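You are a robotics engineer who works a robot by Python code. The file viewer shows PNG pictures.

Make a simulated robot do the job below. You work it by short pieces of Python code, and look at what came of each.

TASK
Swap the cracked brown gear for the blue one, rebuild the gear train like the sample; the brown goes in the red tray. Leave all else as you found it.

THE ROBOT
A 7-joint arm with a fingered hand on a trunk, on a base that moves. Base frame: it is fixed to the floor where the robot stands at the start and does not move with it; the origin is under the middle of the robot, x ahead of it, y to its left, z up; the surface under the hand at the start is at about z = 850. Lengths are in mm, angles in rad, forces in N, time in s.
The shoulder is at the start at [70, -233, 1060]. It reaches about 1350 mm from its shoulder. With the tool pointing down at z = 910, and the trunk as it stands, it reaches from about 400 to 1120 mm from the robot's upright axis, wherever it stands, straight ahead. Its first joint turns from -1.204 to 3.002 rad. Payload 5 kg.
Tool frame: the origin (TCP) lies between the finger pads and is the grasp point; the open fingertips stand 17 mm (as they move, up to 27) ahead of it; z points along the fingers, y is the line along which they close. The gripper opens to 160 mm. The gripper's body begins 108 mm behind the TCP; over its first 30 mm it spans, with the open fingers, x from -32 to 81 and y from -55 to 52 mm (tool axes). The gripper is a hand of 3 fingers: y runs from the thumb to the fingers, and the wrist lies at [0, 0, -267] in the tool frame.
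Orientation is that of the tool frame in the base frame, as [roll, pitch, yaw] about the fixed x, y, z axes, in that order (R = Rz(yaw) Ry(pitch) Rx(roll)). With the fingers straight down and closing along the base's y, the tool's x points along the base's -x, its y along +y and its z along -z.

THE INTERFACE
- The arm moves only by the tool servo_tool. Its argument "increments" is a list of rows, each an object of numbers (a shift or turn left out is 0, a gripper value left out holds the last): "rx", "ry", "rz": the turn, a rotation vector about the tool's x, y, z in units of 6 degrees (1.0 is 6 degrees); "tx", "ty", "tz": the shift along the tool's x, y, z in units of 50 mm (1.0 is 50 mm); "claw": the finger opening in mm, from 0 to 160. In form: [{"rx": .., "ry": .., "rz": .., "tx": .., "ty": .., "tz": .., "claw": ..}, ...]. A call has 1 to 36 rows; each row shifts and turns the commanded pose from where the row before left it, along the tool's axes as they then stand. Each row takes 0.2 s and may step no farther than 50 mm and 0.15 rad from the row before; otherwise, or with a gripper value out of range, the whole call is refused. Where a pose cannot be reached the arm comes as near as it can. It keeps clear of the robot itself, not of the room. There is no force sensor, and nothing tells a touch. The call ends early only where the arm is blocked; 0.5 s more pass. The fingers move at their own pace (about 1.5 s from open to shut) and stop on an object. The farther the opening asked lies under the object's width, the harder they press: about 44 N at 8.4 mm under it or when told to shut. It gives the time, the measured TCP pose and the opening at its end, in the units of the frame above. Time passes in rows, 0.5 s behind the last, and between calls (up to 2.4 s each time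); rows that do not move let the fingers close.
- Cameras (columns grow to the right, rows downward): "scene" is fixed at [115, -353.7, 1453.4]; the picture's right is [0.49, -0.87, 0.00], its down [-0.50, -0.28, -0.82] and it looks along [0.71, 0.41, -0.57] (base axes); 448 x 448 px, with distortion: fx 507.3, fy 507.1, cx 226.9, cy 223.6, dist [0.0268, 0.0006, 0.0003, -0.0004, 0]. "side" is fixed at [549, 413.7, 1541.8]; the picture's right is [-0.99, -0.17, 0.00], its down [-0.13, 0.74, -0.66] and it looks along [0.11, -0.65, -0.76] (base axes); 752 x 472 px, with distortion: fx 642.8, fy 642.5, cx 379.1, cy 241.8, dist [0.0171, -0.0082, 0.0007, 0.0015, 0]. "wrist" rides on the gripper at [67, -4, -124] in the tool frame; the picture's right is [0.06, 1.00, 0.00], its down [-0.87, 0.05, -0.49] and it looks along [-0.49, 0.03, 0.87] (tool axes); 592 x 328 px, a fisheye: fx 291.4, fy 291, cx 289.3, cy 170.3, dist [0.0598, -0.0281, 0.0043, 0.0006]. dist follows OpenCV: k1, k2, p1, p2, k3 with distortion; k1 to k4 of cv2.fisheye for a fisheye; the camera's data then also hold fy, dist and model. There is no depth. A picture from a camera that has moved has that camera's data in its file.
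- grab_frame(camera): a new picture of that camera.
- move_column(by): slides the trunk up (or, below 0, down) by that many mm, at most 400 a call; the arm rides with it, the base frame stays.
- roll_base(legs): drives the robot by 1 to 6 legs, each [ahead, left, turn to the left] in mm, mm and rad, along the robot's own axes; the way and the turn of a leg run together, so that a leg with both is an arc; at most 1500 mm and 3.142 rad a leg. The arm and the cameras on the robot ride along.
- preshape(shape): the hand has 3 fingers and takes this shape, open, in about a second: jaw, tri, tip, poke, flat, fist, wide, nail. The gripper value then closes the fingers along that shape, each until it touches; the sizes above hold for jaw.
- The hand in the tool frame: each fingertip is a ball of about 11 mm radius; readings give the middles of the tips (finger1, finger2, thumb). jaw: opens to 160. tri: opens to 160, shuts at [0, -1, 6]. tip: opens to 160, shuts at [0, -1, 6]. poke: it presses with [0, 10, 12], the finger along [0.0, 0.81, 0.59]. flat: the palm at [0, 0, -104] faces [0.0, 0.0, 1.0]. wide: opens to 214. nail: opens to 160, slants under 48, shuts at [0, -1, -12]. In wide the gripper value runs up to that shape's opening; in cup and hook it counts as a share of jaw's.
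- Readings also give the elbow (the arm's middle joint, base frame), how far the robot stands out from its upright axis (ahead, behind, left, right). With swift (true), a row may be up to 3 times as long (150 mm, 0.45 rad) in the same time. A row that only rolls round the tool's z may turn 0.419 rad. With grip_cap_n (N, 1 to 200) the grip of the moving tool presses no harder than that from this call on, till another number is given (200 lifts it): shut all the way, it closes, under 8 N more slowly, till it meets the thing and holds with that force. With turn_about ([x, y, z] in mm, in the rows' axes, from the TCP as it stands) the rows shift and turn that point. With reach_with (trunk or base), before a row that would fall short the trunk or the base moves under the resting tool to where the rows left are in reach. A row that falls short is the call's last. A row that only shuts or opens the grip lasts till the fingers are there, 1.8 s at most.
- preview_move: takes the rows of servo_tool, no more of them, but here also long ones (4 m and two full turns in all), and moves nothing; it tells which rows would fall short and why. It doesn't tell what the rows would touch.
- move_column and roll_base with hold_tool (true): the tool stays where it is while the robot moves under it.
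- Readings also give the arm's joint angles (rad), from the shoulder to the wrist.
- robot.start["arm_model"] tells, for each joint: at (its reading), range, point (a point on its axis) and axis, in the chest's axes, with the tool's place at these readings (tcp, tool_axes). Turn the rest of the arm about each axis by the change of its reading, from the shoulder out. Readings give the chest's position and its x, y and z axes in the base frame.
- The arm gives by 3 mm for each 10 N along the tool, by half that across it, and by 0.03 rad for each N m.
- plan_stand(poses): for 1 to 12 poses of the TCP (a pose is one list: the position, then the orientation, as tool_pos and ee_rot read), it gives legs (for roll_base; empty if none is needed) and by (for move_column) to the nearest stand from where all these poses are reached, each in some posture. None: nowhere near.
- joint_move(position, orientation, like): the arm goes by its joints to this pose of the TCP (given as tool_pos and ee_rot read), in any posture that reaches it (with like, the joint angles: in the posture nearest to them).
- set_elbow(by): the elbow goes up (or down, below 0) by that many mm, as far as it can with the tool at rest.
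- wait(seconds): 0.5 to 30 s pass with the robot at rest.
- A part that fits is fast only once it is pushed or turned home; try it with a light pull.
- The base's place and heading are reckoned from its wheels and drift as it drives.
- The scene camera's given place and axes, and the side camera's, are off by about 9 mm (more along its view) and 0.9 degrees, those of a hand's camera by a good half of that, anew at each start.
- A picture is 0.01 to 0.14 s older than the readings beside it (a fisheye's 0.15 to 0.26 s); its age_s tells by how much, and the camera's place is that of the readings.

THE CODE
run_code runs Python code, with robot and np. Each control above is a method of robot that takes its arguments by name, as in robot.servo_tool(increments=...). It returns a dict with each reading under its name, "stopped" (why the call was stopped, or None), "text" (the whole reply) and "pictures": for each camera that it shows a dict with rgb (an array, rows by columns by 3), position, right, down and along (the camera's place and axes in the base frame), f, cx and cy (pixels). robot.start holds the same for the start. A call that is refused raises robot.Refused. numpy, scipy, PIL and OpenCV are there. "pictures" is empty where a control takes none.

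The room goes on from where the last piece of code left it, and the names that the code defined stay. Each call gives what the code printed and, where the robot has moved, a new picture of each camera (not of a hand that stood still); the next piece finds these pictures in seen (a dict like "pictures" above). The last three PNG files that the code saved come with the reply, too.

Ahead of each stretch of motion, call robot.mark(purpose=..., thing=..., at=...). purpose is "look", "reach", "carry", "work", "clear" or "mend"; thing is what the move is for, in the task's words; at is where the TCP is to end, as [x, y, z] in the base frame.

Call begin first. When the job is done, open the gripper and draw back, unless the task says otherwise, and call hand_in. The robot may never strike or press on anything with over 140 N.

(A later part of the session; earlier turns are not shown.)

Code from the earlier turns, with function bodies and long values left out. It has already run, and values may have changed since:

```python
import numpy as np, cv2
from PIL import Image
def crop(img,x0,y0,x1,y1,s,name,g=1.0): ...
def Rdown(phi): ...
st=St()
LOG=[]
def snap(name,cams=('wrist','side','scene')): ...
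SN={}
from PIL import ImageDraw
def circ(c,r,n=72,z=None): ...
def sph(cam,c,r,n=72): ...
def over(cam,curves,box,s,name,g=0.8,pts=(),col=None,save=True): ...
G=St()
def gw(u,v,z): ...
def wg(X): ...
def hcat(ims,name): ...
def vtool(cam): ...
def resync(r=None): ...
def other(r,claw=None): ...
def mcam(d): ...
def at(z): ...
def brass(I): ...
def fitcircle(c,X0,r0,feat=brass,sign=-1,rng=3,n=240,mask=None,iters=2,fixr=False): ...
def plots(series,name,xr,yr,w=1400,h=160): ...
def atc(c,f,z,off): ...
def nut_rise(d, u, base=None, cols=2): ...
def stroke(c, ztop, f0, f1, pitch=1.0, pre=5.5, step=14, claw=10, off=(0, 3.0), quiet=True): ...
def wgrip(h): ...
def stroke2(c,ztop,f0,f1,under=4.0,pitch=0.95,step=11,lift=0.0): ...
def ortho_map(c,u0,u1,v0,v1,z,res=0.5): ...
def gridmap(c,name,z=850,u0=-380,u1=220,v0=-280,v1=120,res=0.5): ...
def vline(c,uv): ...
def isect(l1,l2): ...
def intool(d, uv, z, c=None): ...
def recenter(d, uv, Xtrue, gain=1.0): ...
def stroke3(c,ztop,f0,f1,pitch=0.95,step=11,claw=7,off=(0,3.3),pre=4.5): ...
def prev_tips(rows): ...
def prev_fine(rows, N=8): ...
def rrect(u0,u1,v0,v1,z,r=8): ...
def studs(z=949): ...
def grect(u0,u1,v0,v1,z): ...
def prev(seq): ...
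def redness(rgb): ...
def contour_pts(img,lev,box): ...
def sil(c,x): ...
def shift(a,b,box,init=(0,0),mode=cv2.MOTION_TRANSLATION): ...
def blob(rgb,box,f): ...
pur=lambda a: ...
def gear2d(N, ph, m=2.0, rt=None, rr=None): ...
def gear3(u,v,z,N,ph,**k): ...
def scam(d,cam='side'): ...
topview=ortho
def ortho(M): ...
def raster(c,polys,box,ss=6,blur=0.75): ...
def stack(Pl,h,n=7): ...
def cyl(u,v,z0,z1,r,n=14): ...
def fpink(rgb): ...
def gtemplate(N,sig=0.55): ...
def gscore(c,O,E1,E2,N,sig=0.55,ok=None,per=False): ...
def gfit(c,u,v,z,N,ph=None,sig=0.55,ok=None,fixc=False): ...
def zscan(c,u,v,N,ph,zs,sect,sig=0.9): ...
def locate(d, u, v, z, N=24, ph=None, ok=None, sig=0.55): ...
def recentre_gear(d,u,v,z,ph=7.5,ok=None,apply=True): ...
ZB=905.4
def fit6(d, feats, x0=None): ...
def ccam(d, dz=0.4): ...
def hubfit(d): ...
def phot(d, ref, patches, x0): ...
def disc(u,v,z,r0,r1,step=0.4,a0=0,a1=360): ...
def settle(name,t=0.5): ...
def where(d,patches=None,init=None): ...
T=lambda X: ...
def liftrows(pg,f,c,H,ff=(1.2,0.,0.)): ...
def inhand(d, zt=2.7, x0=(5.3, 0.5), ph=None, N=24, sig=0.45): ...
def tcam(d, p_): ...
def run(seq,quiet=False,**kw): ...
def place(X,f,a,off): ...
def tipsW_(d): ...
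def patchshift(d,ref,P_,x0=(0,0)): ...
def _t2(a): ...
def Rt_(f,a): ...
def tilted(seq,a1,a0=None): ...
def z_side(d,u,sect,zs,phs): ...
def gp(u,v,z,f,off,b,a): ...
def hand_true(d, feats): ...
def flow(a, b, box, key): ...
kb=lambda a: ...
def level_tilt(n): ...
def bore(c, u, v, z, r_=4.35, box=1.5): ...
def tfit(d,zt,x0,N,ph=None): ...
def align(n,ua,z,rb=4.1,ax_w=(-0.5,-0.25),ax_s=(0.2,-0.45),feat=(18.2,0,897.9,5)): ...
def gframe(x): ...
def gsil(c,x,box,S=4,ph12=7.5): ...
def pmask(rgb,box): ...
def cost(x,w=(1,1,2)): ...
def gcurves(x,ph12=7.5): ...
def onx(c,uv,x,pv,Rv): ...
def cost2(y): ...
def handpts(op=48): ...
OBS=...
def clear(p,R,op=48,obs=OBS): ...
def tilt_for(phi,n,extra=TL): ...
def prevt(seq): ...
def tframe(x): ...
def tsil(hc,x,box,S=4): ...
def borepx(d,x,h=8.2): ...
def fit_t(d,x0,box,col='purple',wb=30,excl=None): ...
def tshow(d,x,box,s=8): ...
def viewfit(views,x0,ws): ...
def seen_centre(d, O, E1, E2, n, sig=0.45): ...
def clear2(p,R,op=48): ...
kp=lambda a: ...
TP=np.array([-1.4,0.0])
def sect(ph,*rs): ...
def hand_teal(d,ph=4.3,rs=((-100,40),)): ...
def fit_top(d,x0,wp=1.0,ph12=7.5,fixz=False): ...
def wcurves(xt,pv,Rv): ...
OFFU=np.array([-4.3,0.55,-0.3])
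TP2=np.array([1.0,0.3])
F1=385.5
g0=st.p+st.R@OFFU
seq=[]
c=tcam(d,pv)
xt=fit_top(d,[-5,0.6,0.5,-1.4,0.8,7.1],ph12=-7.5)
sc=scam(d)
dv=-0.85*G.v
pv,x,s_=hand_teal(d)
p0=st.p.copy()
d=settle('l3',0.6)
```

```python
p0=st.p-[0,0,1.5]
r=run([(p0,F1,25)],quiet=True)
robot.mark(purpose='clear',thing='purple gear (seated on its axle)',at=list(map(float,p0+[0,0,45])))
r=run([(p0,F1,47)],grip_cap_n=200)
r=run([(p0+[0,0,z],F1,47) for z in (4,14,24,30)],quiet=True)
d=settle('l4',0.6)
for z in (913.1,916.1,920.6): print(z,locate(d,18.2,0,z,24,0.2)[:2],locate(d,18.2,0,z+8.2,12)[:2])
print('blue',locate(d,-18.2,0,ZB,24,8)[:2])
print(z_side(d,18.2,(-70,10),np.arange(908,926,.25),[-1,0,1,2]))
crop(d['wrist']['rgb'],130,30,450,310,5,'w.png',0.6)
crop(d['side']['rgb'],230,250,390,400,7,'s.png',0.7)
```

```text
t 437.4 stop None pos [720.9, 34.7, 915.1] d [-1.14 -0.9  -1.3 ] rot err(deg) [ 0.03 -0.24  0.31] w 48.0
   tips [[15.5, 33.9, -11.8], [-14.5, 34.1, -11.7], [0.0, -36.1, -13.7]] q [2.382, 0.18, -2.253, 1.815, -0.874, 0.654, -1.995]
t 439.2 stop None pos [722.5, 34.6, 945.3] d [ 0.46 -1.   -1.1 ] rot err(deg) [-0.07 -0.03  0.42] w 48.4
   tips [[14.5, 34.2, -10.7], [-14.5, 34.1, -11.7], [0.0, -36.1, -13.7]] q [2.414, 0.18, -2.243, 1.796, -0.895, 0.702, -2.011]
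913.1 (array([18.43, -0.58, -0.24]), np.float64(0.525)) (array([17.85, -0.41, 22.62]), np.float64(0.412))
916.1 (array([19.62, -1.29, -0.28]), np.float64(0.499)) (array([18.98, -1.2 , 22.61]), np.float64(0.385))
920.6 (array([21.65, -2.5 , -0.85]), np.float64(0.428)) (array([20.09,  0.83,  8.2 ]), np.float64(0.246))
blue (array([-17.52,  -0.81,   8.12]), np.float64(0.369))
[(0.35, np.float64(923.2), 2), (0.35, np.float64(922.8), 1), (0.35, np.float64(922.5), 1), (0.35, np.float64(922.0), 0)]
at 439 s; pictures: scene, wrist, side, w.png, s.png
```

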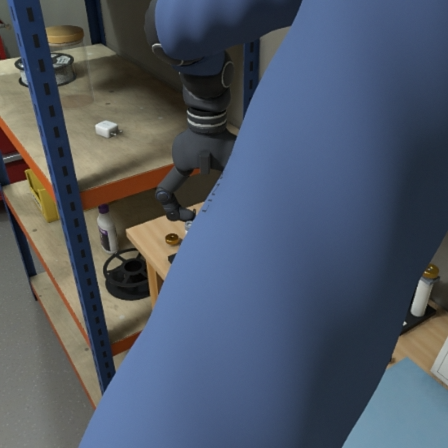

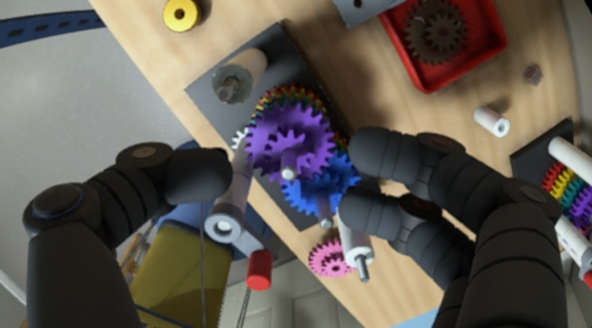

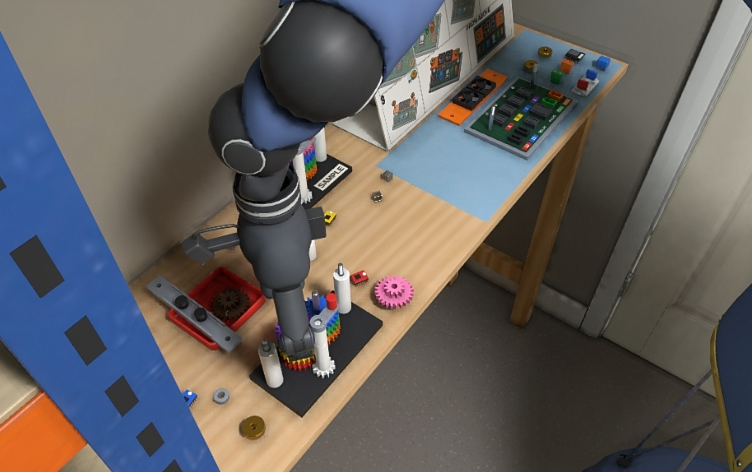

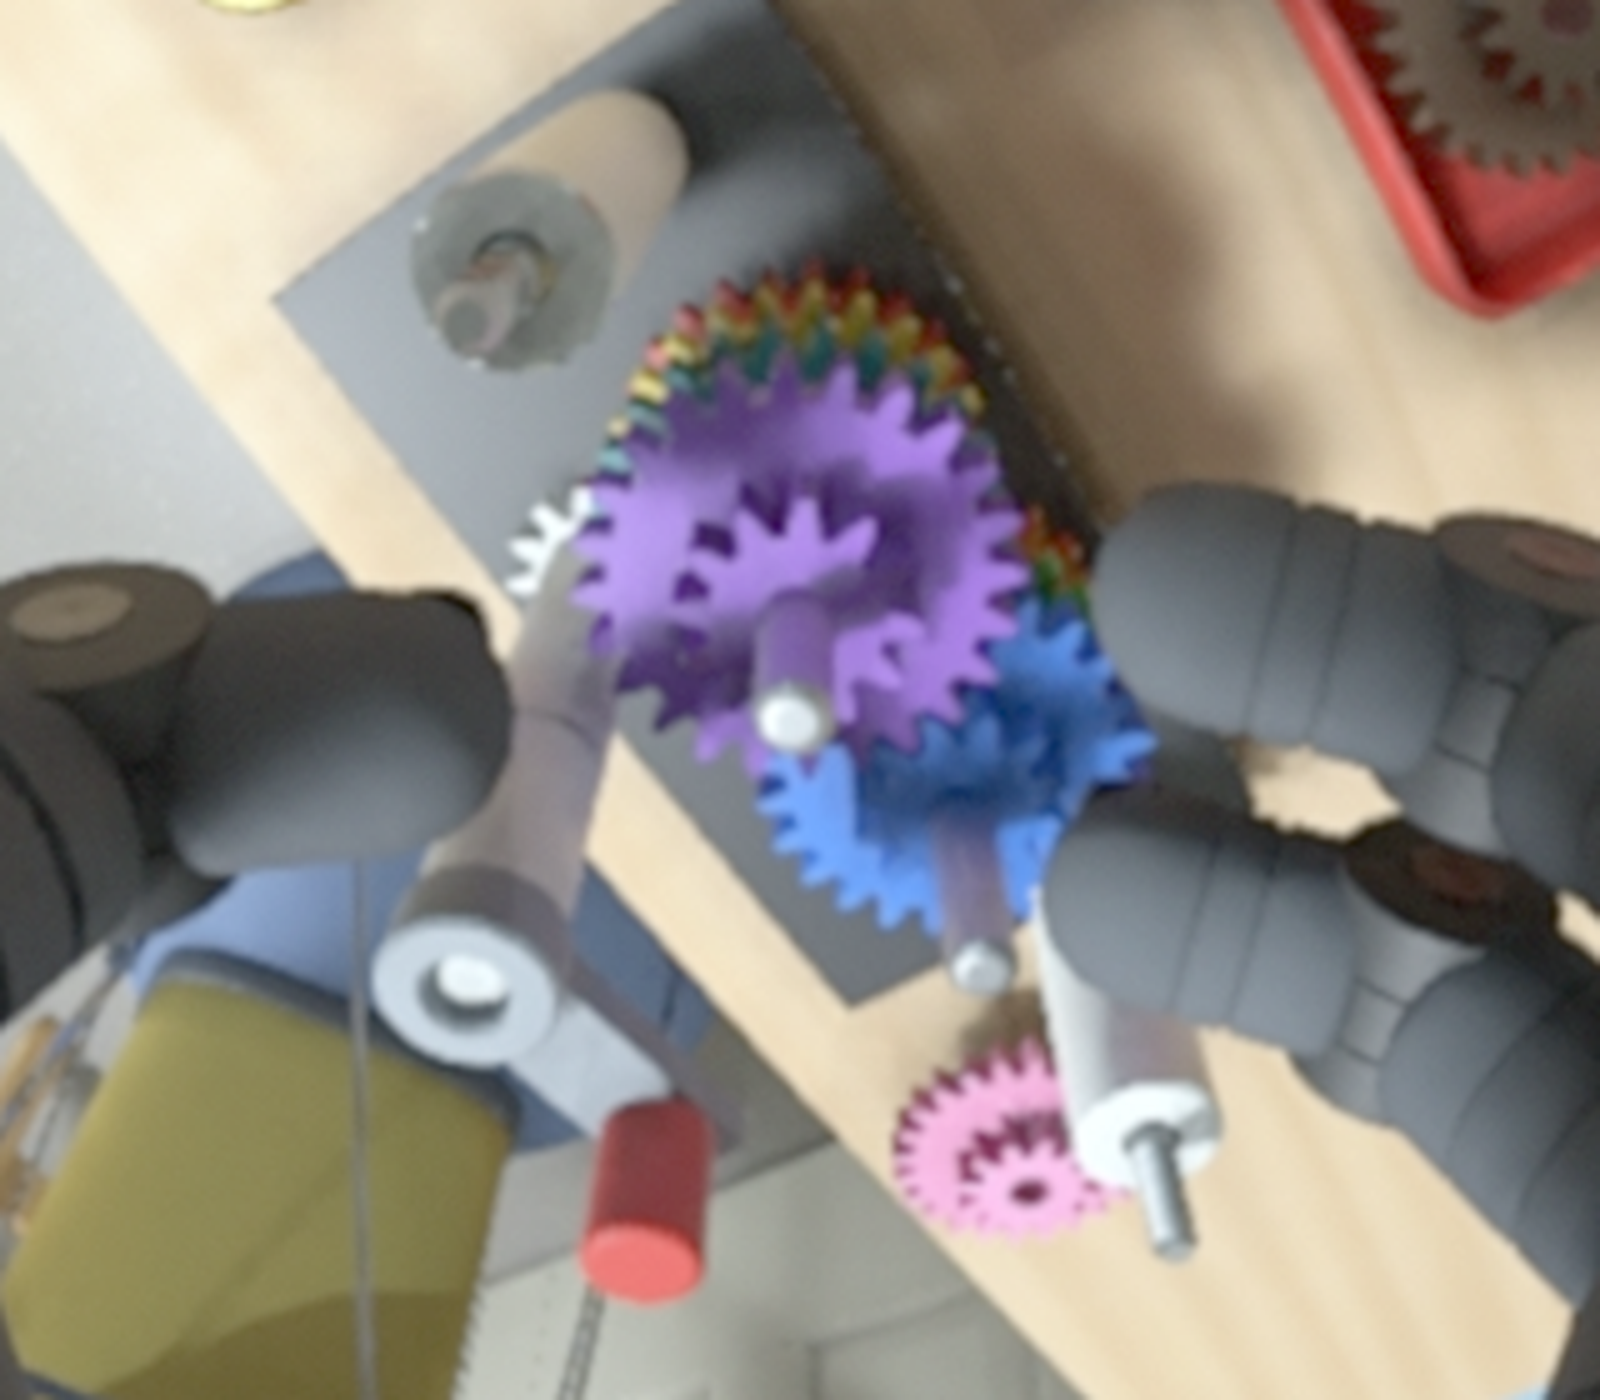

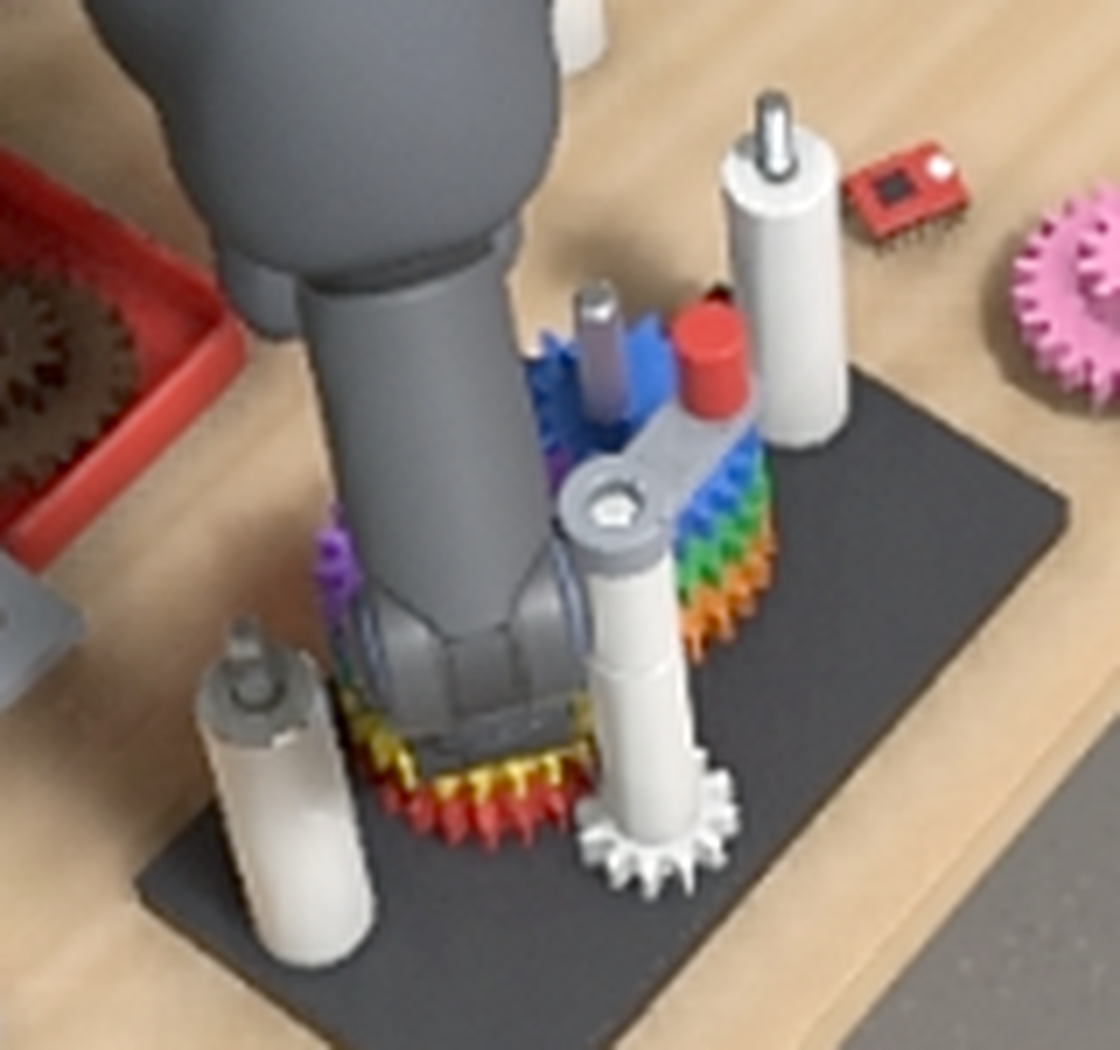

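```python
import inspect, linecache
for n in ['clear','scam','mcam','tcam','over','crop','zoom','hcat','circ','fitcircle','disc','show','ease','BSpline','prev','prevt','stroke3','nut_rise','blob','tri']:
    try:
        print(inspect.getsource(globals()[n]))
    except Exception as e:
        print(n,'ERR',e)
print(vars(st).keys(), st.p, st.phi, st.tilt, st.claw)
for k,v in OBS.items(): print(k,v)
d=snap('m0')
Image.fromarray(d['side']['rgb']).resize((1504,944),Image.LANCZOS).save('a.png')
Image.fromarray(d['wrist']['rgb']).resize((1184,656),Image.LANCZOS).save('b.png')
Image.fromarray(d['scene']['rgb']).resize((896,896),Image.LANCZOS).save('c.png')
```

```text
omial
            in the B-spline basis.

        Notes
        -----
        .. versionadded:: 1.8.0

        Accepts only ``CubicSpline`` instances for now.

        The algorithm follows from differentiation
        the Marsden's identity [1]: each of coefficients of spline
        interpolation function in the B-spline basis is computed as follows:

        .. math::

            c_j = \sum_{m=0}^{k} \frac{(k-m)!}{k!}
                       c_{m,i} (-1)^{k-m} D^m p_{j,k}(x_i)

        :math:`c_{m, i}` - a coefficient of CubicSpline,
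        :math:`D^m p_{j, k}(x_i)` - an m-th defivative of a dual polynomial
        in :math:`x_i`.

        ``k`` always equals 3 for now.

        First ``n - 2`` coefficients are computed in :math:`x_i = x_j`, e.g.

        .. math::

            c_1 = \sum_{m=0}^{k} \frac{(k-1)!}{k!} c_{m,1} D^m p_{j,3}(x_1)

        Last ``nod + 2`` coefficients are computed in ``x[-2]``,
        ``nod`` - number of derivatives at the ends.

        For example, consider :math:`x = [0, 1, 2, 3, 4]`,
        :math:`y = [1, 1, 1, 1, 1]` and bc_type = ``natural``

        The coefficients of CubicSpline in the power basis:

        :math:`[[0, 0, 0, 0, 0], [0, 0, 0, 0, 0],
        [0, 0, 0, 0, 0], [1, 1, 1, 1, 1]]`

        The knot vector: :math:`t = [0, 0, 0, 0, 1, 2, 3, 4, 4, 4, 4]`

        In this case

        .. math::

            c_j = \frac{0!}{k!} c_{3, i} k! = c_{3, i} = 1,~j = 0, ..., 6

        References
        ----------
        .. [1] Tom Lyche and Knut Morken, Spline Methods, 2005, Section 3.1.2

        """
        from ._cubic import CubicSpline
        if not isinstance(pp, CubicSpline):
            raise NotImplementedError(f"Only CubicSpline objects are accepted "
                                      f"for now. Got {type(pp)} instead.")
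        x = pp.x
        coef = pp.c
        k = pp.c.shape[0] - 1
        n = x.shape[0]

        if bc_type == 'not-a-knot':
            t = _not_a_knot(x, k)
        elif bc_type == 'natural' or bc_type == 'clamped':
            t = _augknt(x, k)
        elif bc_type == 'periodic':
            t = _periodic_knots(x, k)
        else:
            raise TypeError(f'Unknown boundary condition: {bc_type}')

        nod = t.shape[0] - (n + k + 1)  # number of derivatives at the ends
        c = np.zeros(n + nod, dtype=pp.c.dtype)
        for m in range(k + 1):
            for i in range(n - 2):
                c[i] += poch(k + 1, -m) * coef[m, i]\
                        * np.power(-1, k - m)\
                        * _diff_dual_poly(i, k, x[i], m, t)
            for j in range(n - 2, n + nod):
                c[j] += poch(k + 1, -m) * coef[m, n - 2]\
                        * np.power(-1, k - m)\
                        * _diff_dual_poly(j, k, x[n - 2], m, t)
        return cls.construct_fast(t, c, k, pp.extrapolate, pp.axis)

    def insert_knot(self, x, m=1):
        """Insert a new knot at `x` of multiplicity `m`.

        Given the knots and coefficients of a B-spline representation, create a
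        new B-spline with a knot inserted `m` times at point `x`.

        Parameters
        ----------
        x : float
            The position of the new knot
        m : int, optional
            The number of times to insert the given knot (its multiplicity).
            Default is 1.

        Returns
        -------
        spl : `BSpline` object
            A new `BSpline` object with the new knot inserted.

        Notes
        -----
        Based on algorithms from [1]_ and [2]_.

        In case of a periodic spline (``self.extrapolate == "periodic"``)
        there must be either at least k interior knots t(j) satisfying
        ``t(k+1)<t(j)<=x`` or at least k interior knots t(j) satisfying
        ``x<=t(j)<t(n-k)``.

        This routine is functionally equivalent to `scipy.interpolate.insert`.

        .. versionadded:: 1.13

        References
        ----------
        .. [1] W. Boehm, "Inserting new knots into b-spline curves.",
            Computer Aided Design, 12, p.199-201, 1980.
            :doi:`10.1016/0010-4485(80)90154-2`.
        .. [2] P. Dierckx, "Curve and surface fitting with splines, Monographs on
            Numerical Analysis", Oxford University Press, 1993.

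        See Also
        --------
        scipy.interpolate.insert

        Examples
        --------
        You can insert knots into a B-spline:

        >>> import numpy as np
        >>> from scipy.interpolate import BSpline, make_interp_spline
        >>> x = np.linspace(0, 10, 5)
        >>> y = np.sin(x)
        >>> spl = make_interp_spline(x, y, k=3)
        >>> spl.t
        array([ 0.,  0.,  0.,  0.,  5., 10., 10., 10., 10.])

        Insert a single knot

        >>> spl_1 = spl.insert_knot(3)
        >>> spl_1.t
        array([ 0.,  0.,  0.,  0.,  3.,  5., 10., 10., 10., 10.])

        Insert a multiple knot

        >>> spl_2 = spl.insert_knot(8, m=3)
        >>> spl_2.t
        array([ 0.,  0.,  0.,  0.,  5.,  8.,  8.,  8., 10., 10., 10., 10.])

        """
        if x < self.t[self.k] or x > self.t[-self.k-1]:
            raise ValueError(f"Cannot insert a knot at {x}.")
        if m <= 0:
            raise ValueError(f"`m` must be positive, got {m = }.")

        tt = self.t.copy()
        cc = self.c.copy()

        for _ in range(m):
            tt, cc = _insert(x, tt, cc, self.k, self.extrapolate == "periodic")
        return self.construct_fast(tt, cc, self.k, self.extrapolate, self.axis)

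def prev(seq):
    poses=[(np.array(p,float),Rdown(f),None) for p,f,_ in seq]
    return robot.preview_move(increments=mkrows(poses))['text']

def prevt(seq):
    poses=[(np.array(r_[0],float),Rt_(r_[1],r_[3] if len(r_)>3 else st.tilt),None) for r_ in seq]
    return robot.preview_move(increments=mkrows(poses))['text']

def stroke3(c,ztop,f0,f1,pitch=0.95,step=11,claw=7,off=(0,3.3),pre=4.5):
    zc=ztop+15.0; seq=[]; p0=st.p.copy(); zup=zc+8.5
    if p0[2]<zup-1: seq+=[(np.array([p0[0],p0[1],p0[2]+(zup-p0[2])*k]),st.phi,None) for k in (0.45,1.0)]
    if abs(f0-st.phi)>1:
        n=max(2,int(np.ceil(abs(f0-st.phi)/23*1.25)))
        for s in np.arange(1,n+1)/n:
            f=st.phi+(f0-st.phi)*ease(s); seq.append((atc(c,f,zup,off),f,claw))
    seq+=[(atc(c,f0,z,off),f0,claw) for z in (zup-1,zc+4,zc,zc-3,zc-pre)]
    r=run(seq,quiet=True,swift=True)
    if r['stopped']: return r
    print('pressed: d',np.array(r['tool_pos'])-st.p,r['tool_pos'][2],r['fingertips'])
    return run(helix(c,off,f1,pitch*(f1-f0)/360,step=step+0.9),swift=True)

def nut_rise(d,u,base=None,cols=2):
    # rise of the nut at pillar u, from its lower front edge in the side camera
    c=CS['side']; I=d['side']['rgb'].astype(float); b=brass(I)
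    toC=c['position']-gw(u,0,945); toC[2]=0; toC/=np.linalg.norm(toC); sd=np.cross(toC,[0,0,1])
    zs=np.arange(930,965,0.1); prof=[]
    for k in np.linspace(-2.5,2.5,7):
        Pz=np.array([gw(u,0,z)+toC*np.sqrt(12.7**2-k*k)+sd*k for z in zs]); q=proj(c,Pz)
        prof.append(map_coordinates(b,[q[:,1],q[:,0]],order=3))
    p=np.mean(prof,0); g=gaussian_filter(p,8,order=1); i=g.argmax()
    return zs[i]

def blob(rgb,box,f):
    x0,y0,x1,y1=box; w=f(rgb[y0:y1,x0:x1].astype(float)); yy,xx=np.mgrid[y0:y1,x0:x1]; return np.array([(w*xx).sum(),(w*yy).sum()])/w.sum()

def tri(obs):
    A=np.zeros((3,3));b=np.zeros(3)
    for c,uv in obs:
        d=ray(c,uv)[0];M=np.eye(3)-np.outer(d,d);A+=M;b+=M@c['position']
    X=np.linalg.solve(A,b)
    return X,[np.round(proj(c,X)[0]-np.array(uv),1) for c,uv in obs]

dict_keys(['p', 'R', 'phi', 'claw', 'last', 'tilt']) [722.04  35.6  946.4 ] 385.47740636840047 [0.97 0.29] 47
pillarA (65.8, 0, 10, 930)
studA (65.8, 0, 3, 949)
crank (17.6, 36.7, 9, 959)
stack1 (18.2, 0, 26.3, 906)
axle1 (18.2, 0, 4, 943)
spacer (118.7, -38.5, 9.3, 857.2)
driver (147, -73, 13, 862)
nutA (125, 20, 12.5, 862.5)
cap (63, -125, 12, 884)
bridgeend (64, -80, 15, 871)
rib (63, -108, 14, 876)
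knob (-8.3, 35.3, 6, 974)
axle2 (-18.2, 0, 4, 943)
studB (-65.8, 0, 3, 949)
at 439 s; pictures: a.png, b.png, c.png
```

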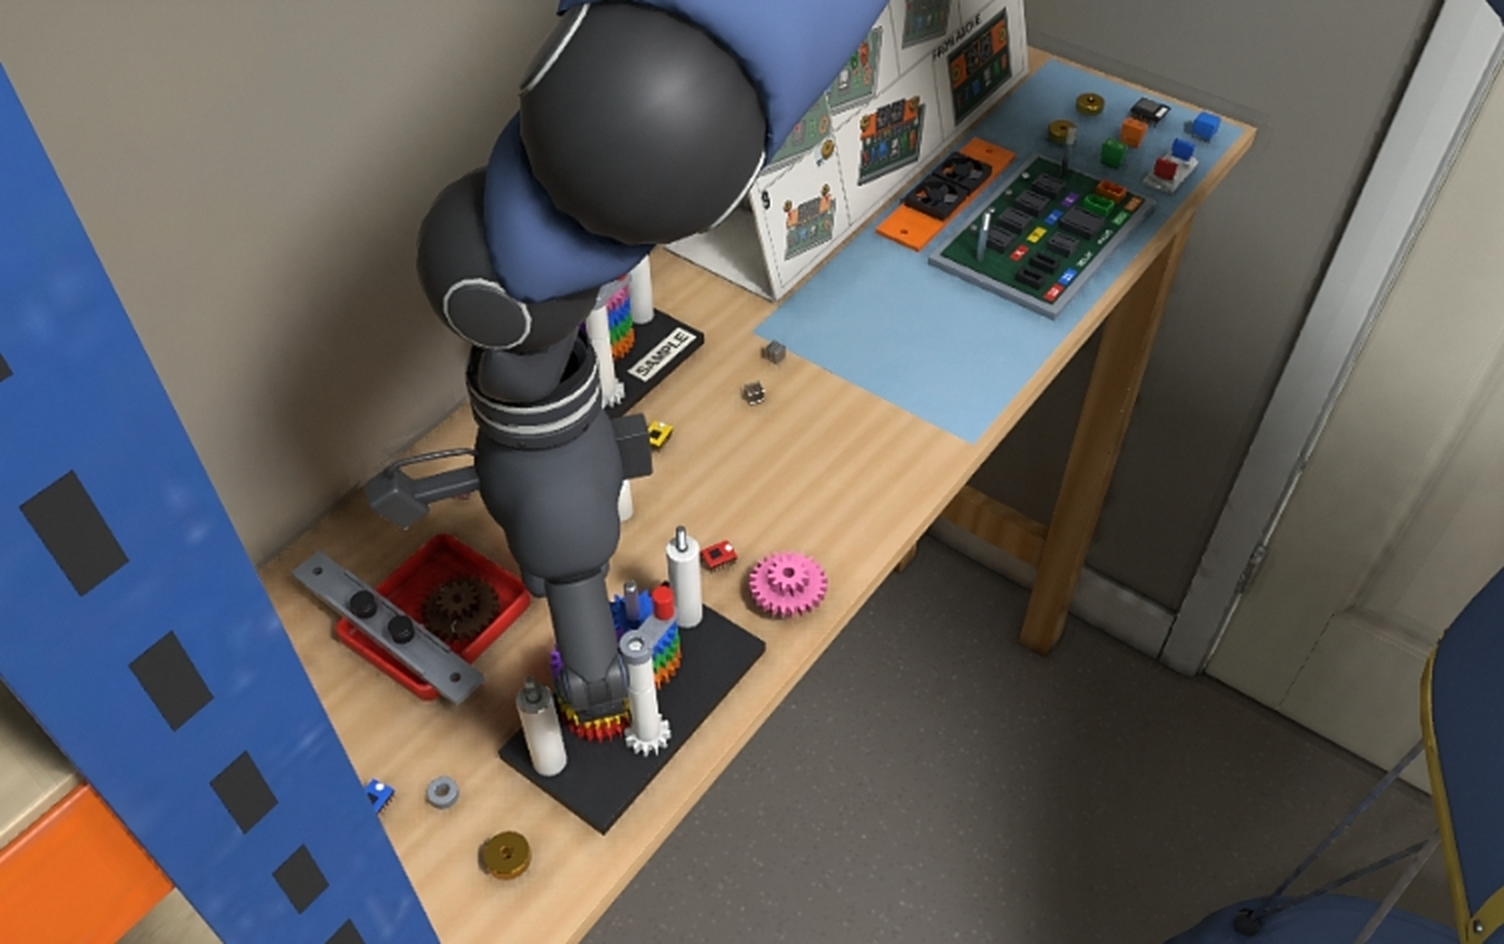

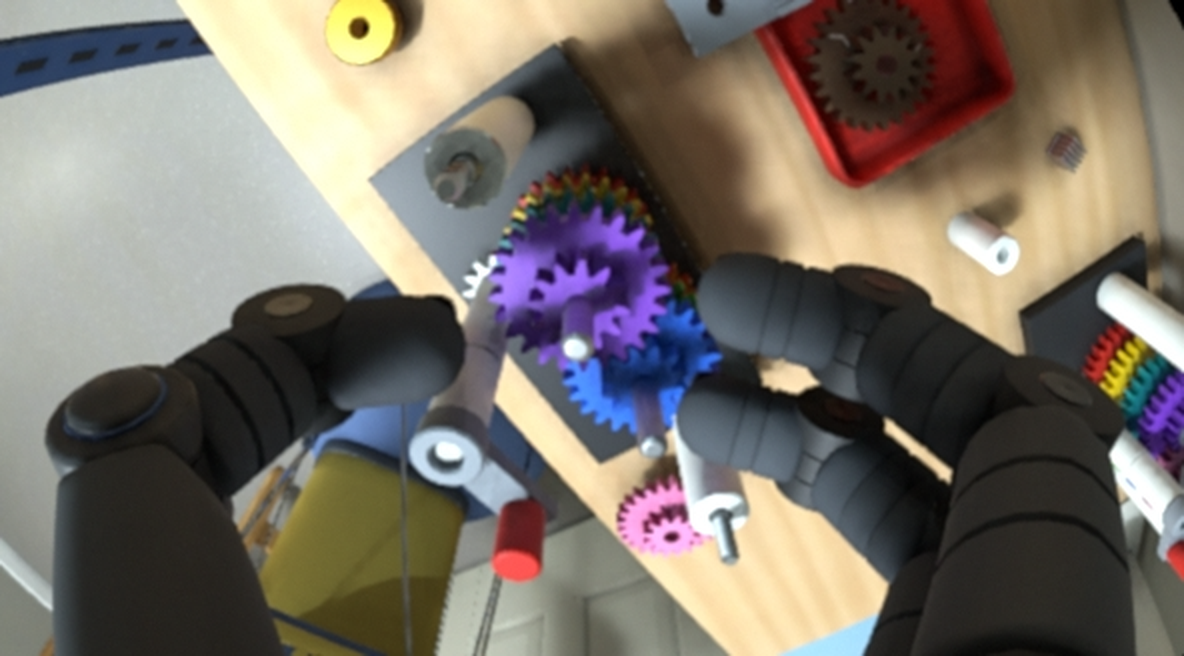

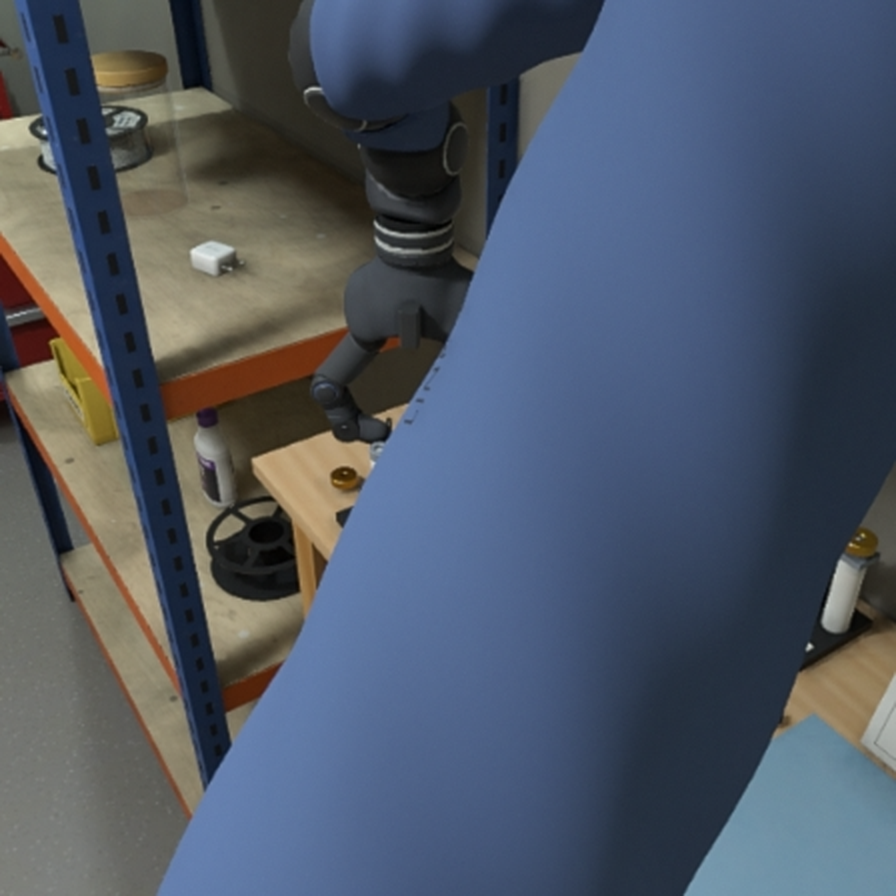

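```python
sc=scam(d)
grey=lambda I:(I[...,2]-I[...,0])
X,r_,E,ok,s=fitcircle(sc,gw(118.7,-38.5,857.2),9.3,feat=grey,sign=-1,rng=2,fixr=True); print(wg(X),r_)
ims=[topview(sc,118.7,-38.5,25,857.2,0.1,0.8,[circ(gw(118.7,-38.5,857.2),9.3),circ(gw(118.7,-38.5,849.5),9.3),circ(gw(118.7,-38.5,857.2),4.35)]),
     topview(sc,125.5,20,25,862.5,0.1,0.8,[circ(gw(125.5,20,862.5),12.5),circ(gw(125.5,20,862.5),3)])]
hcat(ims,'a.png')
im=topview(sc,80,-90,140,870.5,0.25,0.8,[]); dr=ImageDraw.Draw(im)
for u in range(-60,221,20):
    x=(u-80+140)/0.25; dr.line([x,0,x,12],fill=(255,0,0)); dr.text((x+2,12),str(u),fill=(255,0,0))
for v in range(-220,51,20):
    y=im.height-1-(v+90+140)/0.25; dr.line([0,y,12,y],fill=(255,0,0)); dr.text((14,y-5),str(v),fill=(255,0,0))
im.save('b.png')
for x in LOG:
    r=x['r']
    if r.get('shape')=='nail': print(x['name'],r['width'],r['fingertips'])
```

```text
[117.9  -38.76 857.2 ] 9.3
s12 60.7 [[15.0, 33.5, -10.1], [-14.9, 33.9, -9.7], [-1.1, -47.5, 5.0]]
s13 60.7 [[15.0, 33.5, -10.1], [-14.9, 33.9, -9.7], [-1.1, -47.5, 5.0]]
s13 30.3 [[14.7, 26.5, -11.3], [-15.2, 26.4, -10.7], [-0.2, -26.8, -13.2]]
c8 159.5 [[14.9, 90.3, 5.9], [-14.9, 91.5, 7.5], [0.4, -92.1, 5.0]]
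d0 35.5 [[14.9, 29.0, -10.6], [-15.0, 28.9, -10.5], [0.1, -31.7, -14.5]]
d1 30.3 [[14.5, 25.9, -11.9], [-15.7, 25.3, -11.9], [0.0, -27.2, -13.3]]
d2 30.3 [[14.5, 25.9, -11.9], [-15.7, 25.3, -11.9], [0.0, -27.2, -13.3]]
d3 17.6 [[15.1, 19.3, -11.4], [-15.3, 17.9, -11.7], [-0.2, -21.3, -14.6]]
d4 15.7 [[16.3, 19.6, -11.2], [-14.1, 18.3, -10.9], [0.4, -19.5, -13.9]]
d5 11.6 [[14.9, 16.9, -12.5], [-15.0, 16.5, -11.6], [0.6, -18.2, -13.3]]
d5b 11.6 [[14.9, 16.9, -12.5], [-15.0, 16.5, -11.6], [0.6, -18.2, -13.3]]
d5c 12.2 [[14.9, 16.9, -12.5], [-15.0, 16.5, -11.6], [0.6, -18.2, -13.3]]
d6 27.5 [[15.0, 24.8, -11.6], [-15.0, 25.4, -12.5], [0.0, -27.3, -13.0]]
d7 30.6 [[15.1, 25.5, -12.5], [-14.0, 25.6, -11.9], [0.8, -27.5, -13.1]]
d8 19.6 [[15.1, 21.0, -12.2], [-14.5, 15.9, -12.4], [-0.3, -19.5, -14.8]]
d9 12.7 [[15.4, 16.3, -12.9], [-15.0, 12.8, -12.6], [-0.5, -17.8, -14.6]]
g0 51.1 [[15.2, 36.4, -9.4], [-15.2, 35.5, -8.4], [0.2, -37.1, -10.2]]
g1 48.6 [[15.2, 33.1, -12.1], [-15.8, 34.7, -12.0], [-0.3, -35.9, -13.2]]
g2 36.9 [[15.1, 26.8, -11.6], [-14.3, 30.0, -12.3], [0.3, -30.1, -13.4]]
g3 32.7 [[15.6, 25.9, -11.9], [-14.6, 26.7, -12.1], [0.5, -29.0, -13.6]]
g4 32.7 [[15.6, 25.9, -11.9], [-14.6, 26.7, -12.1], [0.5, -29.0, -13.6]]
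g5 32.0 [[14.6, 25.0, -11.5], [-15.1, 28.3, -10.9], [-0.1, -28.6, -12.2]]
g6 31.7 [[14.6, 25.0, -11.5], [-14.4, 26.8, -11.9], [0.3, -29.3, -13.0]]
g7 31.1 [[14.6, 25.0, -11.5], [-14.4, 26.8, -11.9], [-0.3, -29.3, -12.0]]
g8 31.5 [[14.6, 25.0, -11.5], [-16.0, 27.9, -11.6], [0.1, -28.4, -12.5]]
g9 47.4 [[14.6, 33.1, -11.5], [-15.2, 33.8, -11.9], [0.2, -35.1, -12.8]]
g10 47.4 [[14.6, 33.1, -11.5], [-15.2, 33.8, -11.9], [0.2, -35.1, -12.8]]
h0 47.4 [[14.6, 33.1, -11.5], [-15.2, 33.8, -11.9], [0.2, -35.1, -12.8]]
h1 47.4 [[14.6, 33.1, -11.5], [-15.2, 33.8, -11.9], [0.2, -35.1, -12.8]]
h2 47.5 [[14.6, 33.1, -11.5], [-14.7, 32.7, -11.6], [-0.6, -34.6, -12.9]]
h3 37.8 [[14.6, 30.5, -11.8], [-15.2, 27.5, -11.4], [0.4, -33.4, -12.6]]
h4 37.1 [[14.4, 29.4, -11.6], [-14.3, 27.6, -11.5], [-0.2, -32.9, -12.1]]
h5 25.4 [[16.1, 22.7, -10.9], [-15.3, 22.8, -12.1], [-0.2, -25.6, -13.0]]
h6 25.4 [[16.1, 22.7, -10.9], [-15.3, 22.8, -12.1], [-0.2, -25.6, -13.0]]
j0 48.5 [[14.5, 34.7, -12.1], [-15.2, 34.4, -11.5], [-0.6, -35.6, -12.5]]
j1 48.5 [[14.5, 34.7, -12.1], [-15.2, 34.4, -11.5], [-0.6, -35.6, -12.5]]
j2 39.9 [[15.1, 31.7, -10.6], [-15.1, 29.9, -12.5], [-0.9, -32.6, -13.1]]
j3 39.9 [[15.1, 31.7, -10.6], [-14.1, 30.6, -12.0], [-0.9, -32.6, -13.1]]
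j4 39.3 [[15.1, 31.7, -10.6], [-15.6, 29.3, -12.0], [-0.9, -32.6, -13.1]]
j5 39.3 [[15.1, 31.7, -10.6], [-15.6, 29.3, -12.0], [-0.9, -32.6, -13.1]]
j6 39.3 [[15.1, 31.7, -10.6], [-15.6, 29.3, -12.0], [-0.9, -32.6, -13.1]]
j7 39.3 [[15.1, 31.7, -10.6], [-15.6, 29.3, -12.0], [-0.9, -32.6, -13.1]]
j8 39.1 [[15.1, 31.7, -10.6], [-15.6, 29.3, -12.0], [-0.9, -32.6, -13.1]]
j9 39.3 [[14.9, 31.5, -10.5], [-15.6, 29.3, -12.0], [-0.9, -32.6, -13.1]]
k0 48.8 [[14.5, 35.2, -10.6], [-14.7, 33.8, -12.3], [-0.5, -34.6, -14.2]]
k1 48.8 [[14.5, 35.2, -10.6], [-14.7, 33.8, -12.3], [-0.5, -34.6, -14.2]]
k2 48.8 [[14.5, 35.2, -10.6], [-14.7, 33.8, -12.3], [-0.5, -34.6, -14.2]]
k3 48.4 [[14.5, 35.2, -10.6], [-14.7, 33.8, -12.3], [-0.9, -36.5, -13.5]]
k4 48.4 [[14.5, 35.2, -10.6], [-14.7, 33.8, -12.3], [0.2, -35.8, -12.3]]
k5 48.4 [[14.5, 35.2, -10.6], [-14.7, 33.8, -12.3], [0.0, -35.9, -11.4]]
k6 48.4 [[14.5, 35.2, -10.6], [-14.7, 33.8, -12.3], [0.8, -34.8, -12.2]]
k7 39.4 [[14.7, 27.7, -13.4], [-15.5, 31.3, -11.8], [-0.3, -31.6, -13.2]]
k8 38.5 [[15.1, 27.9, -12.1], [-14.6, 31.0, -10.3], [-0.4, -33.0, -11.8]]
k9 38.5 [[15.1, 27.9, -12.1], [-14.6, 31.0, -10.3], [-0.4, -33.0, -11.8]]
l0 38.1 [[15.1, 27.9, -12.1], [-14.8, 31.0, -12.5], [-0.4, -33.0, -11.8]]
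l1 38.1 [[15.1, 27.9, -12.1], [-14.8, 31.0, -12.5], [-0.4, -33.0, -11.8]]
l2 38.5 [[15.0, 27.8, -12.6], [-15.0, 31.9, -12.1], [-0.4, -33.0, -11.8]]
l3 38.1 [[15.0, 27.8, -12.6], [-15.0, 31.9, -12.1], [-0.4, -33.0, -11.8]]
l4 48.4 [[14.5, 34.2, -10.7], [-14.5, 34.1, -11.7], [0.0, -36.1, -13.7]]
m0 48.4 [[14.5, 34.2, -10.7], [-14.5, 34.1, -11.7], [0.0, -36.1, -13.7]]
at 439 s; pictures: a.png, b.png
```

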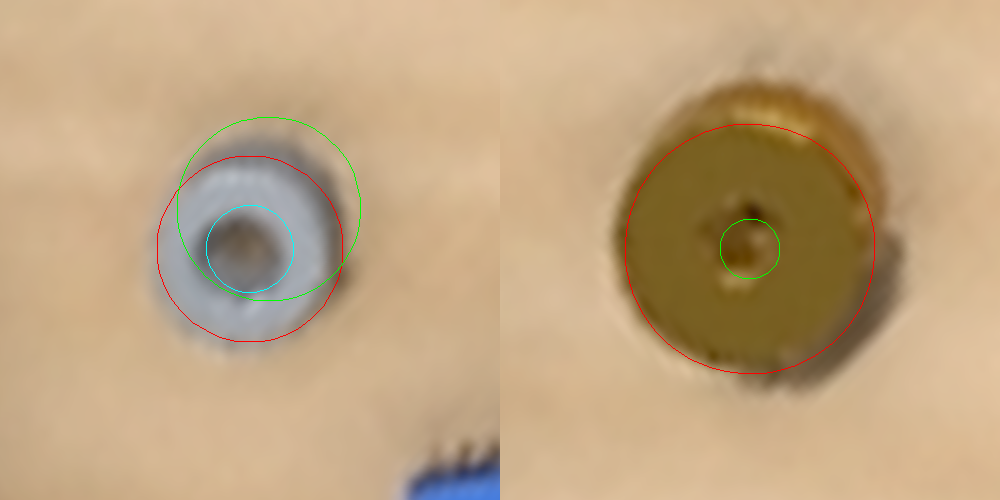

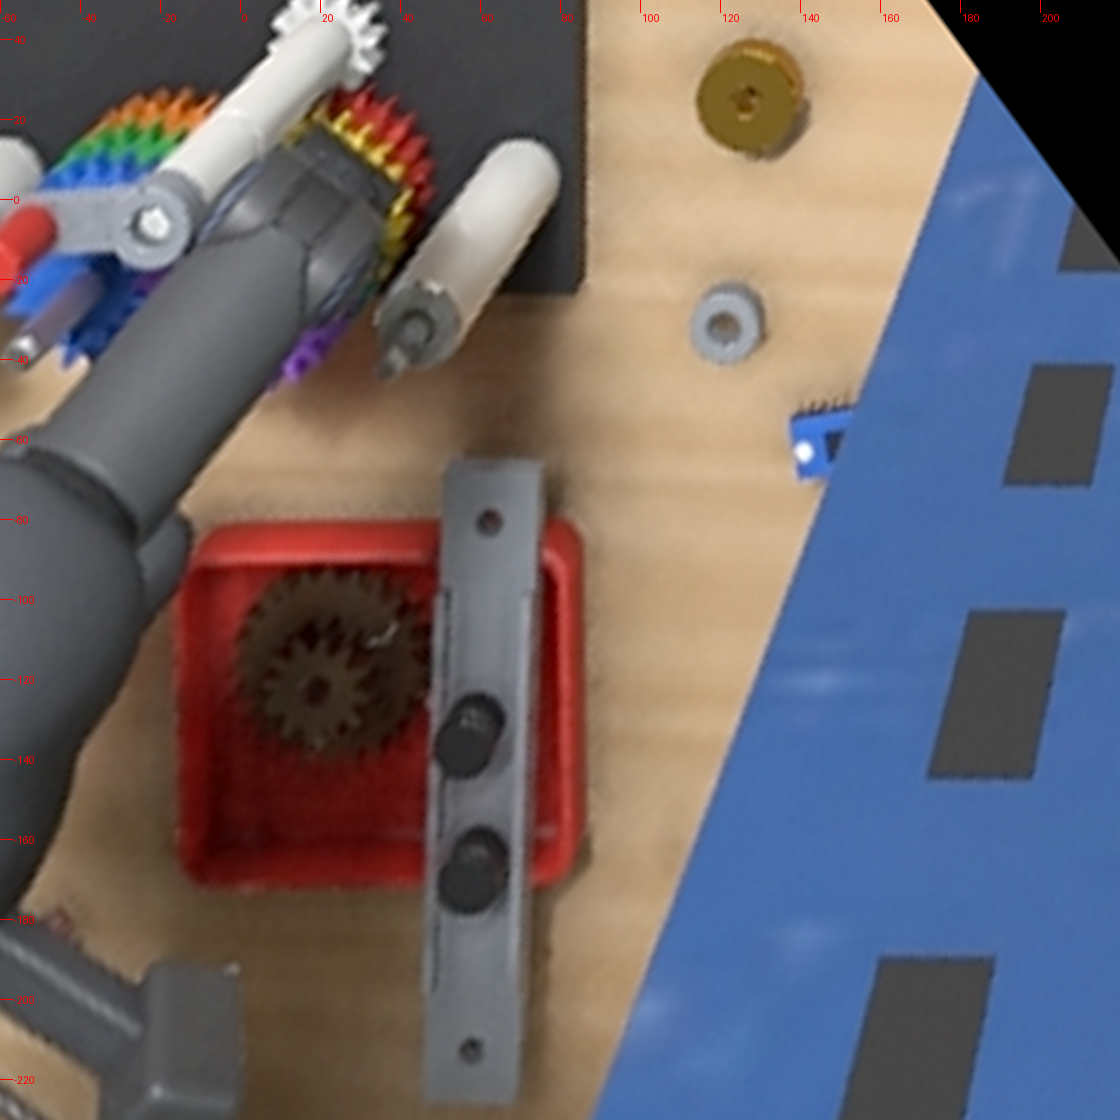

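```python
OBS.pop('spacer',None)
OBS['bridgeend']=(63,-79,13,871); OBS['bcorner']=(71,-72,5.5,871); OBS['tray']=(73,-99,10,866); OBS['rib']=(62,-110,14,876); OBS['cap']=(61,-128,9,884); OBS['stack1']=(18.2,0,26.3,913.2)
OBS['driver']=(146,-71,13,862); OBS['nutA']=(124.5,20,12.5,862.5)
SP=(118.0,-38.7)
for f in range(95,441,8):
    R=Rdown(f); p=gw(*SP,851.2)+R@np.array([0,1.0,0])
    o=clear2(p,R,30); o.pop('table'); o.pop('_i')
    k=sorted(o,key=o.get)[:3]
    print(f,round((f+26.8)%360),[(a,round(o[a],1)) for a in k])
```

```text
95 122 [('driver', np.float64(-8.7)), ('pillarA', np.float64(-1.8)), ('studA', np.float64(5.2))]
103 130 [('pillarA', np.float64(-10.5)), ('driver', np.float64(-6.3)), ('studA', np.float64(-3.5))]
111 138 [('pillarA', np.float64(-19.5)), ('studA', np.float64(-12.5)), ('driver', np.float64(-7.9))]
119 146 [('pillarA', np.float64(-23.3)), ('studA', np.float64(-16.3)), ('driver', np.float64(-9.1))]
127 154 [('pillarA', np.float64(-14.2)), ('driver', np.float64(-10.2)), ('studA', np.float64(-7.2))]
135 162 [('driver', np.float64(-10.2)), ('pillarA', np.float64(-5.4)), ('stack1', np.float64(-0.6))]
143 170 [('driver', np.float64(-10.1)), ('plate', np.float64(0.9)), ('stack1', np.float64(2.1))]
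151 178 [('driver', np.float64(-7.7)), ('plate', np.float64(2.0)), ('stack1', np.float64(7.5))]
159 186 [('driver', np.float64(-4.0)), ('plate', np.float64(4.6)), ('bcorner', np.float64(9.6))]
167 194 [('driver', np.float64(0.1)), ('bcorner', np.float64(3.0)), ('bridgeend', np.float64(3.7))]
175 202 [('bcorner', np.float64(-3.0)), ('bridgeend', np.float64(-1.4)), ('driver', np.float64(4.3))]
183 210 [('bcorner', np.float64(-7.6)), ('bridgeend', np.float64(-4.9)), ('driver', np.float64(8.6))]
191 218 [('bcorner', np.float64(-8.5)), ('bridgeend', np.float64(-5.8)), ('nutA', np.float64(3.7))]
199 226 [('bcorner', np.float64(-5.1)), ('bridgeend', np.float64(-3.8)), ('nutA', np.float64(-0.9))]
207 234 [('nutA', np.float64(-4.1)), ('bridgeend', np.float64(0.4)), ('bcorner', np.float64(0.6))]
215 242 [('nutA', np.float64(-5.1)), ('bridgeend', np.float64(6.0)), ('tray', np.float64(6.6))]
223 250 [('nutA', np.float64(-4.9)), ('tray', np.float64(10.0)), ('bridgeend', np.float64(12.3))]
231 258 [('nutA', np.float64(-3.6)), ('driver', np.float64(10.0)), ('tray', np.float64(14.8))]
239 266 [('nutA', np.float64(-2.5)), ('driver', np.float64(6.1)), ('plate', np.float64(15.2))]
247 274 [('nutA', np.float64(-4.5)), ('driver', np.float64(1.9)), ('plate', np.float64(11.6))]
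255 282 [('nutA', np.float64(-5.1)), ('driver', np.float64(-2.3)), ('pillarA', np.float64(4.6))]
263 290 [('driver', np.float64(-5.4)), ('nutA', np.float64(-4.8)), ('pillarA', np.float64(-3.5))]
271 298 [('pillarA', np.float64(-11.5)), ('driver', np.float64(-7.1)), ('studA', np.float64(-4.5))]
279 306 [('pillarA', np.float64(-19.7)), ('studA', np.float64(-12.7)), ('driver', np.float64(-7.8))]
287 314 [('pillarA', np.float64(-20.5)), ('studA', np.float64(-13.5)), ('driver', np.float64(-7.9))]
295 322 [('pillarA', np.float64(-11.4)), ('driver', np.float64(-7.2)), ('studA', np.float64(-4.4))]
303 330 [('pillarA', np.float64(-16.7)), ('studA', np.float64(-9.7)), ('driver', np.float64(-6.1))]
311 338 [('pillarA', np.float64(-23.0)), ('studA', np.float64(-16.0)), ('driver', np.float64(-3.3))]
319 346 [('pillarA', np.float64(-14.9)), ('studA', np.float64(-7.9)), ('stack1', np.float64(-2.1))]
327 354 [('pillarA', np.float64(-6.9)), ('stack1', np.float64(-2.8)), ('studA', np.float64(0.1))]
335 2 [('bridgeend', np.float64(-1.9)), ('bcorner', np.float64(-1.9)), ('plate', np.float64(-0.6))]
343 10 [('bcorner', np.float64(-8.5)), ('bridgeend', np.float64(-7.1)), ('plate', np.float64(-1.1))]
351 18 [('bcorner', np.float64(-11.3)), ('bridgeend', np.float64(-9.6)), ('plate', np.float64(-1.1))]
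359 26 [('bcorner', np.float64(-9.5)), ('bridgeend', np.float64(-8.6)), ('plate', np.float64(0.6))]
367 34 [('bridgeend', np.float64(-4.4)), ('bcorner', np.float64(-3.3)), ('tray', np.float64(1.6))]
375 42 [('bcorner', np.float64(-7.4)), ('bridgeend', np.float64(-6.3)), ('tray', np.float64(2.1))]
383 50 [('bcorner', np.float64(-11.3)), ('bridgeend', np.float64(-9.4)), ('tray', np.float64(5.2))]
391 58 [('bcorner', np.float64(-10.3)), ('bridgeend', np.float64(-9.1)), ('nutA', np.float64(4.0))]
399 66 [('bridgeend', np.float64(-5.3)), ('bcorner', np.float64(-4.5)), ('nutA', np.float64(-0.5))]
407 74 [('driver', np.float64(-2.9)), ('nutA', np.float64(-2.8)), ('bridgeend', np.float64(0.6))]
415 82 [('driver', np.float64(-6.7)), ('nutA', np.float64(-3.6)), ('tray', np.float64(4.5))]
423 90 [('driver', np.float64(-9.7)), ('nutA', np.float64(-3.3)), ('tray', np.float64(9.3))]
431 98 [('driver', np.float64(-10.2)), ('nutA', np.float64(-1.8)), ('tray', np.float64(15.4))]
439 106 [('driver', np.float64(-10.2)), ('nutA', np.float64(1.7)), ('pillarA', np.float64(14.3))]
at 439 s; pictures: none, as the robot has not moved
```

```python
for f in list(range(160,250,8))+list(range(335,441,6)):
    R=Rdown(f); p=gw(*SP,851.2)-R@np.array([0,3.0,0])
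    o=clear2(p,R,17); o.pop('table'); o.pop('_i')
    k=sorted(o,key=o.get)[:3]
    print(f,round((f+26.8)%360),[(a,float(round(o[a],1))) for a in k])
def modelcurves(d,c,op):
    p,R=vtool(mcam(d)); S=handpts(op); X=p+S[:,:3]@R.T; out=[]
    for i in (0,7,15,25,32,40,50,57,65):
        out.append(sph(c,X[i],S[i,3]))
    return out
for n in ['d5','d9','h5','k3','j1','g1']:
    print(n,SN[n]['cmd'][2],wg(SN[n]['cmd'][0]),SN[n]['r']['width'])
```

```text
160 187 [('driver', -3.5), ('plate', 5.5), ('bcorner', 9.0)]
168 195 [('driver', -0.8), ('bcorner', 2.8), ('bridgeend', 3.8)]
176 203 [('bcorner', -2.7), ('bridgeend', -0.8), ('driver', 1.7)]
184 211 [('bcorner', -6.4), ('bridgeend', -3.5), ('driver', 4.4)]
192 219 [('bcorner', -6.7), ('bridgeend', -4.0), ('nutA', 4.2)]
200 227 [('bcorner', -3.3), ('bridgeend', -2.0), ('nutA', 0.6)]
208 235 [('nutA', -1.5), ('bridgeend', 1.9), ('bcorner', 2.1)]
216 243 [('nutA', -2.1), ('bridgeend', 7.4), ('bcorner', 8.2)]
224 251 [('nutA', -1.6), ('tray', 11.7), ('driver', 13.0)]
232 259 [('nutA', 0.3), ('driver', 9.5), ('tray', 16.5)]
240 267 [('nutA', 1.0), ('driver', 5.6), ('plate', 14.2)]
248 275 [('nutA', -1.3), ('driver', 1.5), ('pillarA', 9.9)]
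335 2 [('bcorner', -0.2), ('pillarA', 0.6), ('bridgeend', 2.2)]
341 8 [('bcorner', -2.7), ('bridgeend', 0.1), ('plate', 2.3)]
347 14 [('bcorner', -3.9), ('bridgeend', -1.1), ('plate', 2.0)]
353 20 [('bcorner', -3.3), ('bridgeend', -1.1), ('plate', 2.1)]
359 26 [('bcorner', -1.5), ('bridgeend', 0.0), ('plate', 3.0)]
365 32 [('bcorner', 1.5), ('bridgeend', 2.2), ('plate', 4.3)]
371 38 [('bcorner', 2.1), ('bridgeend', 3.6), ('plate', 5.9)]
377 44 [('bcorner', -1.0), ('bridgeend', 1.0), ('driver', 7.0)]
383 50 [('bcorner', -3.0), ('bridgeend', -0.7), ('driver', 4.8)]
389 56 [('bcorner', -3.9), ('bridgeend', -1.2), ('driver', 2.7)]
395 62 [('bcorner', -3.1), ('bridgeend', -0.6), ('driver', 0.8)]
401 68 [('driver', -1.1), ('nutA', -0.8), ('bcorner', -0.7)]
407 74 [('driver', -3.0), ('nutA', -2.3), ('bcorner', 2.6)]
413 80 [('driver', -5.0), ('nutA', -2.9), ('bcorner', 6.5)]
419 86 [('driver', -6.4), ('nutA', -3.0), ('bcorner', 10.7)]
425 92 [('driver', -7.2), ('nutA', -2.5), ('tray', 14.4)]
431 98 [('driver', -7.4), ('nutA', -1.3), ('tray', 17.5)]
437 104 [('driver', -7.2), ('nutA', 1.1), ('pillarA', 16.5)]
d5 445.1796086210325 [-20.03   1.79 966.  ] 11.6
d9 445.1796086210325 [-20.57   1.52 919.6 ] 12.7
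h5 423.1780292880088 [  14.75 -129.64  876.4 ] 25.4
k3 181.21795240426206 [118.45   6.86 866.  ] 48.4
j1 400.71808371888045 [-223.13   -5.09  853.7 ] 48.5
g1 394.702026870007 [ 20.42  -3.1  903.1 ] 48.6
at 439 s; pictures: none, as the robot has not moved
```

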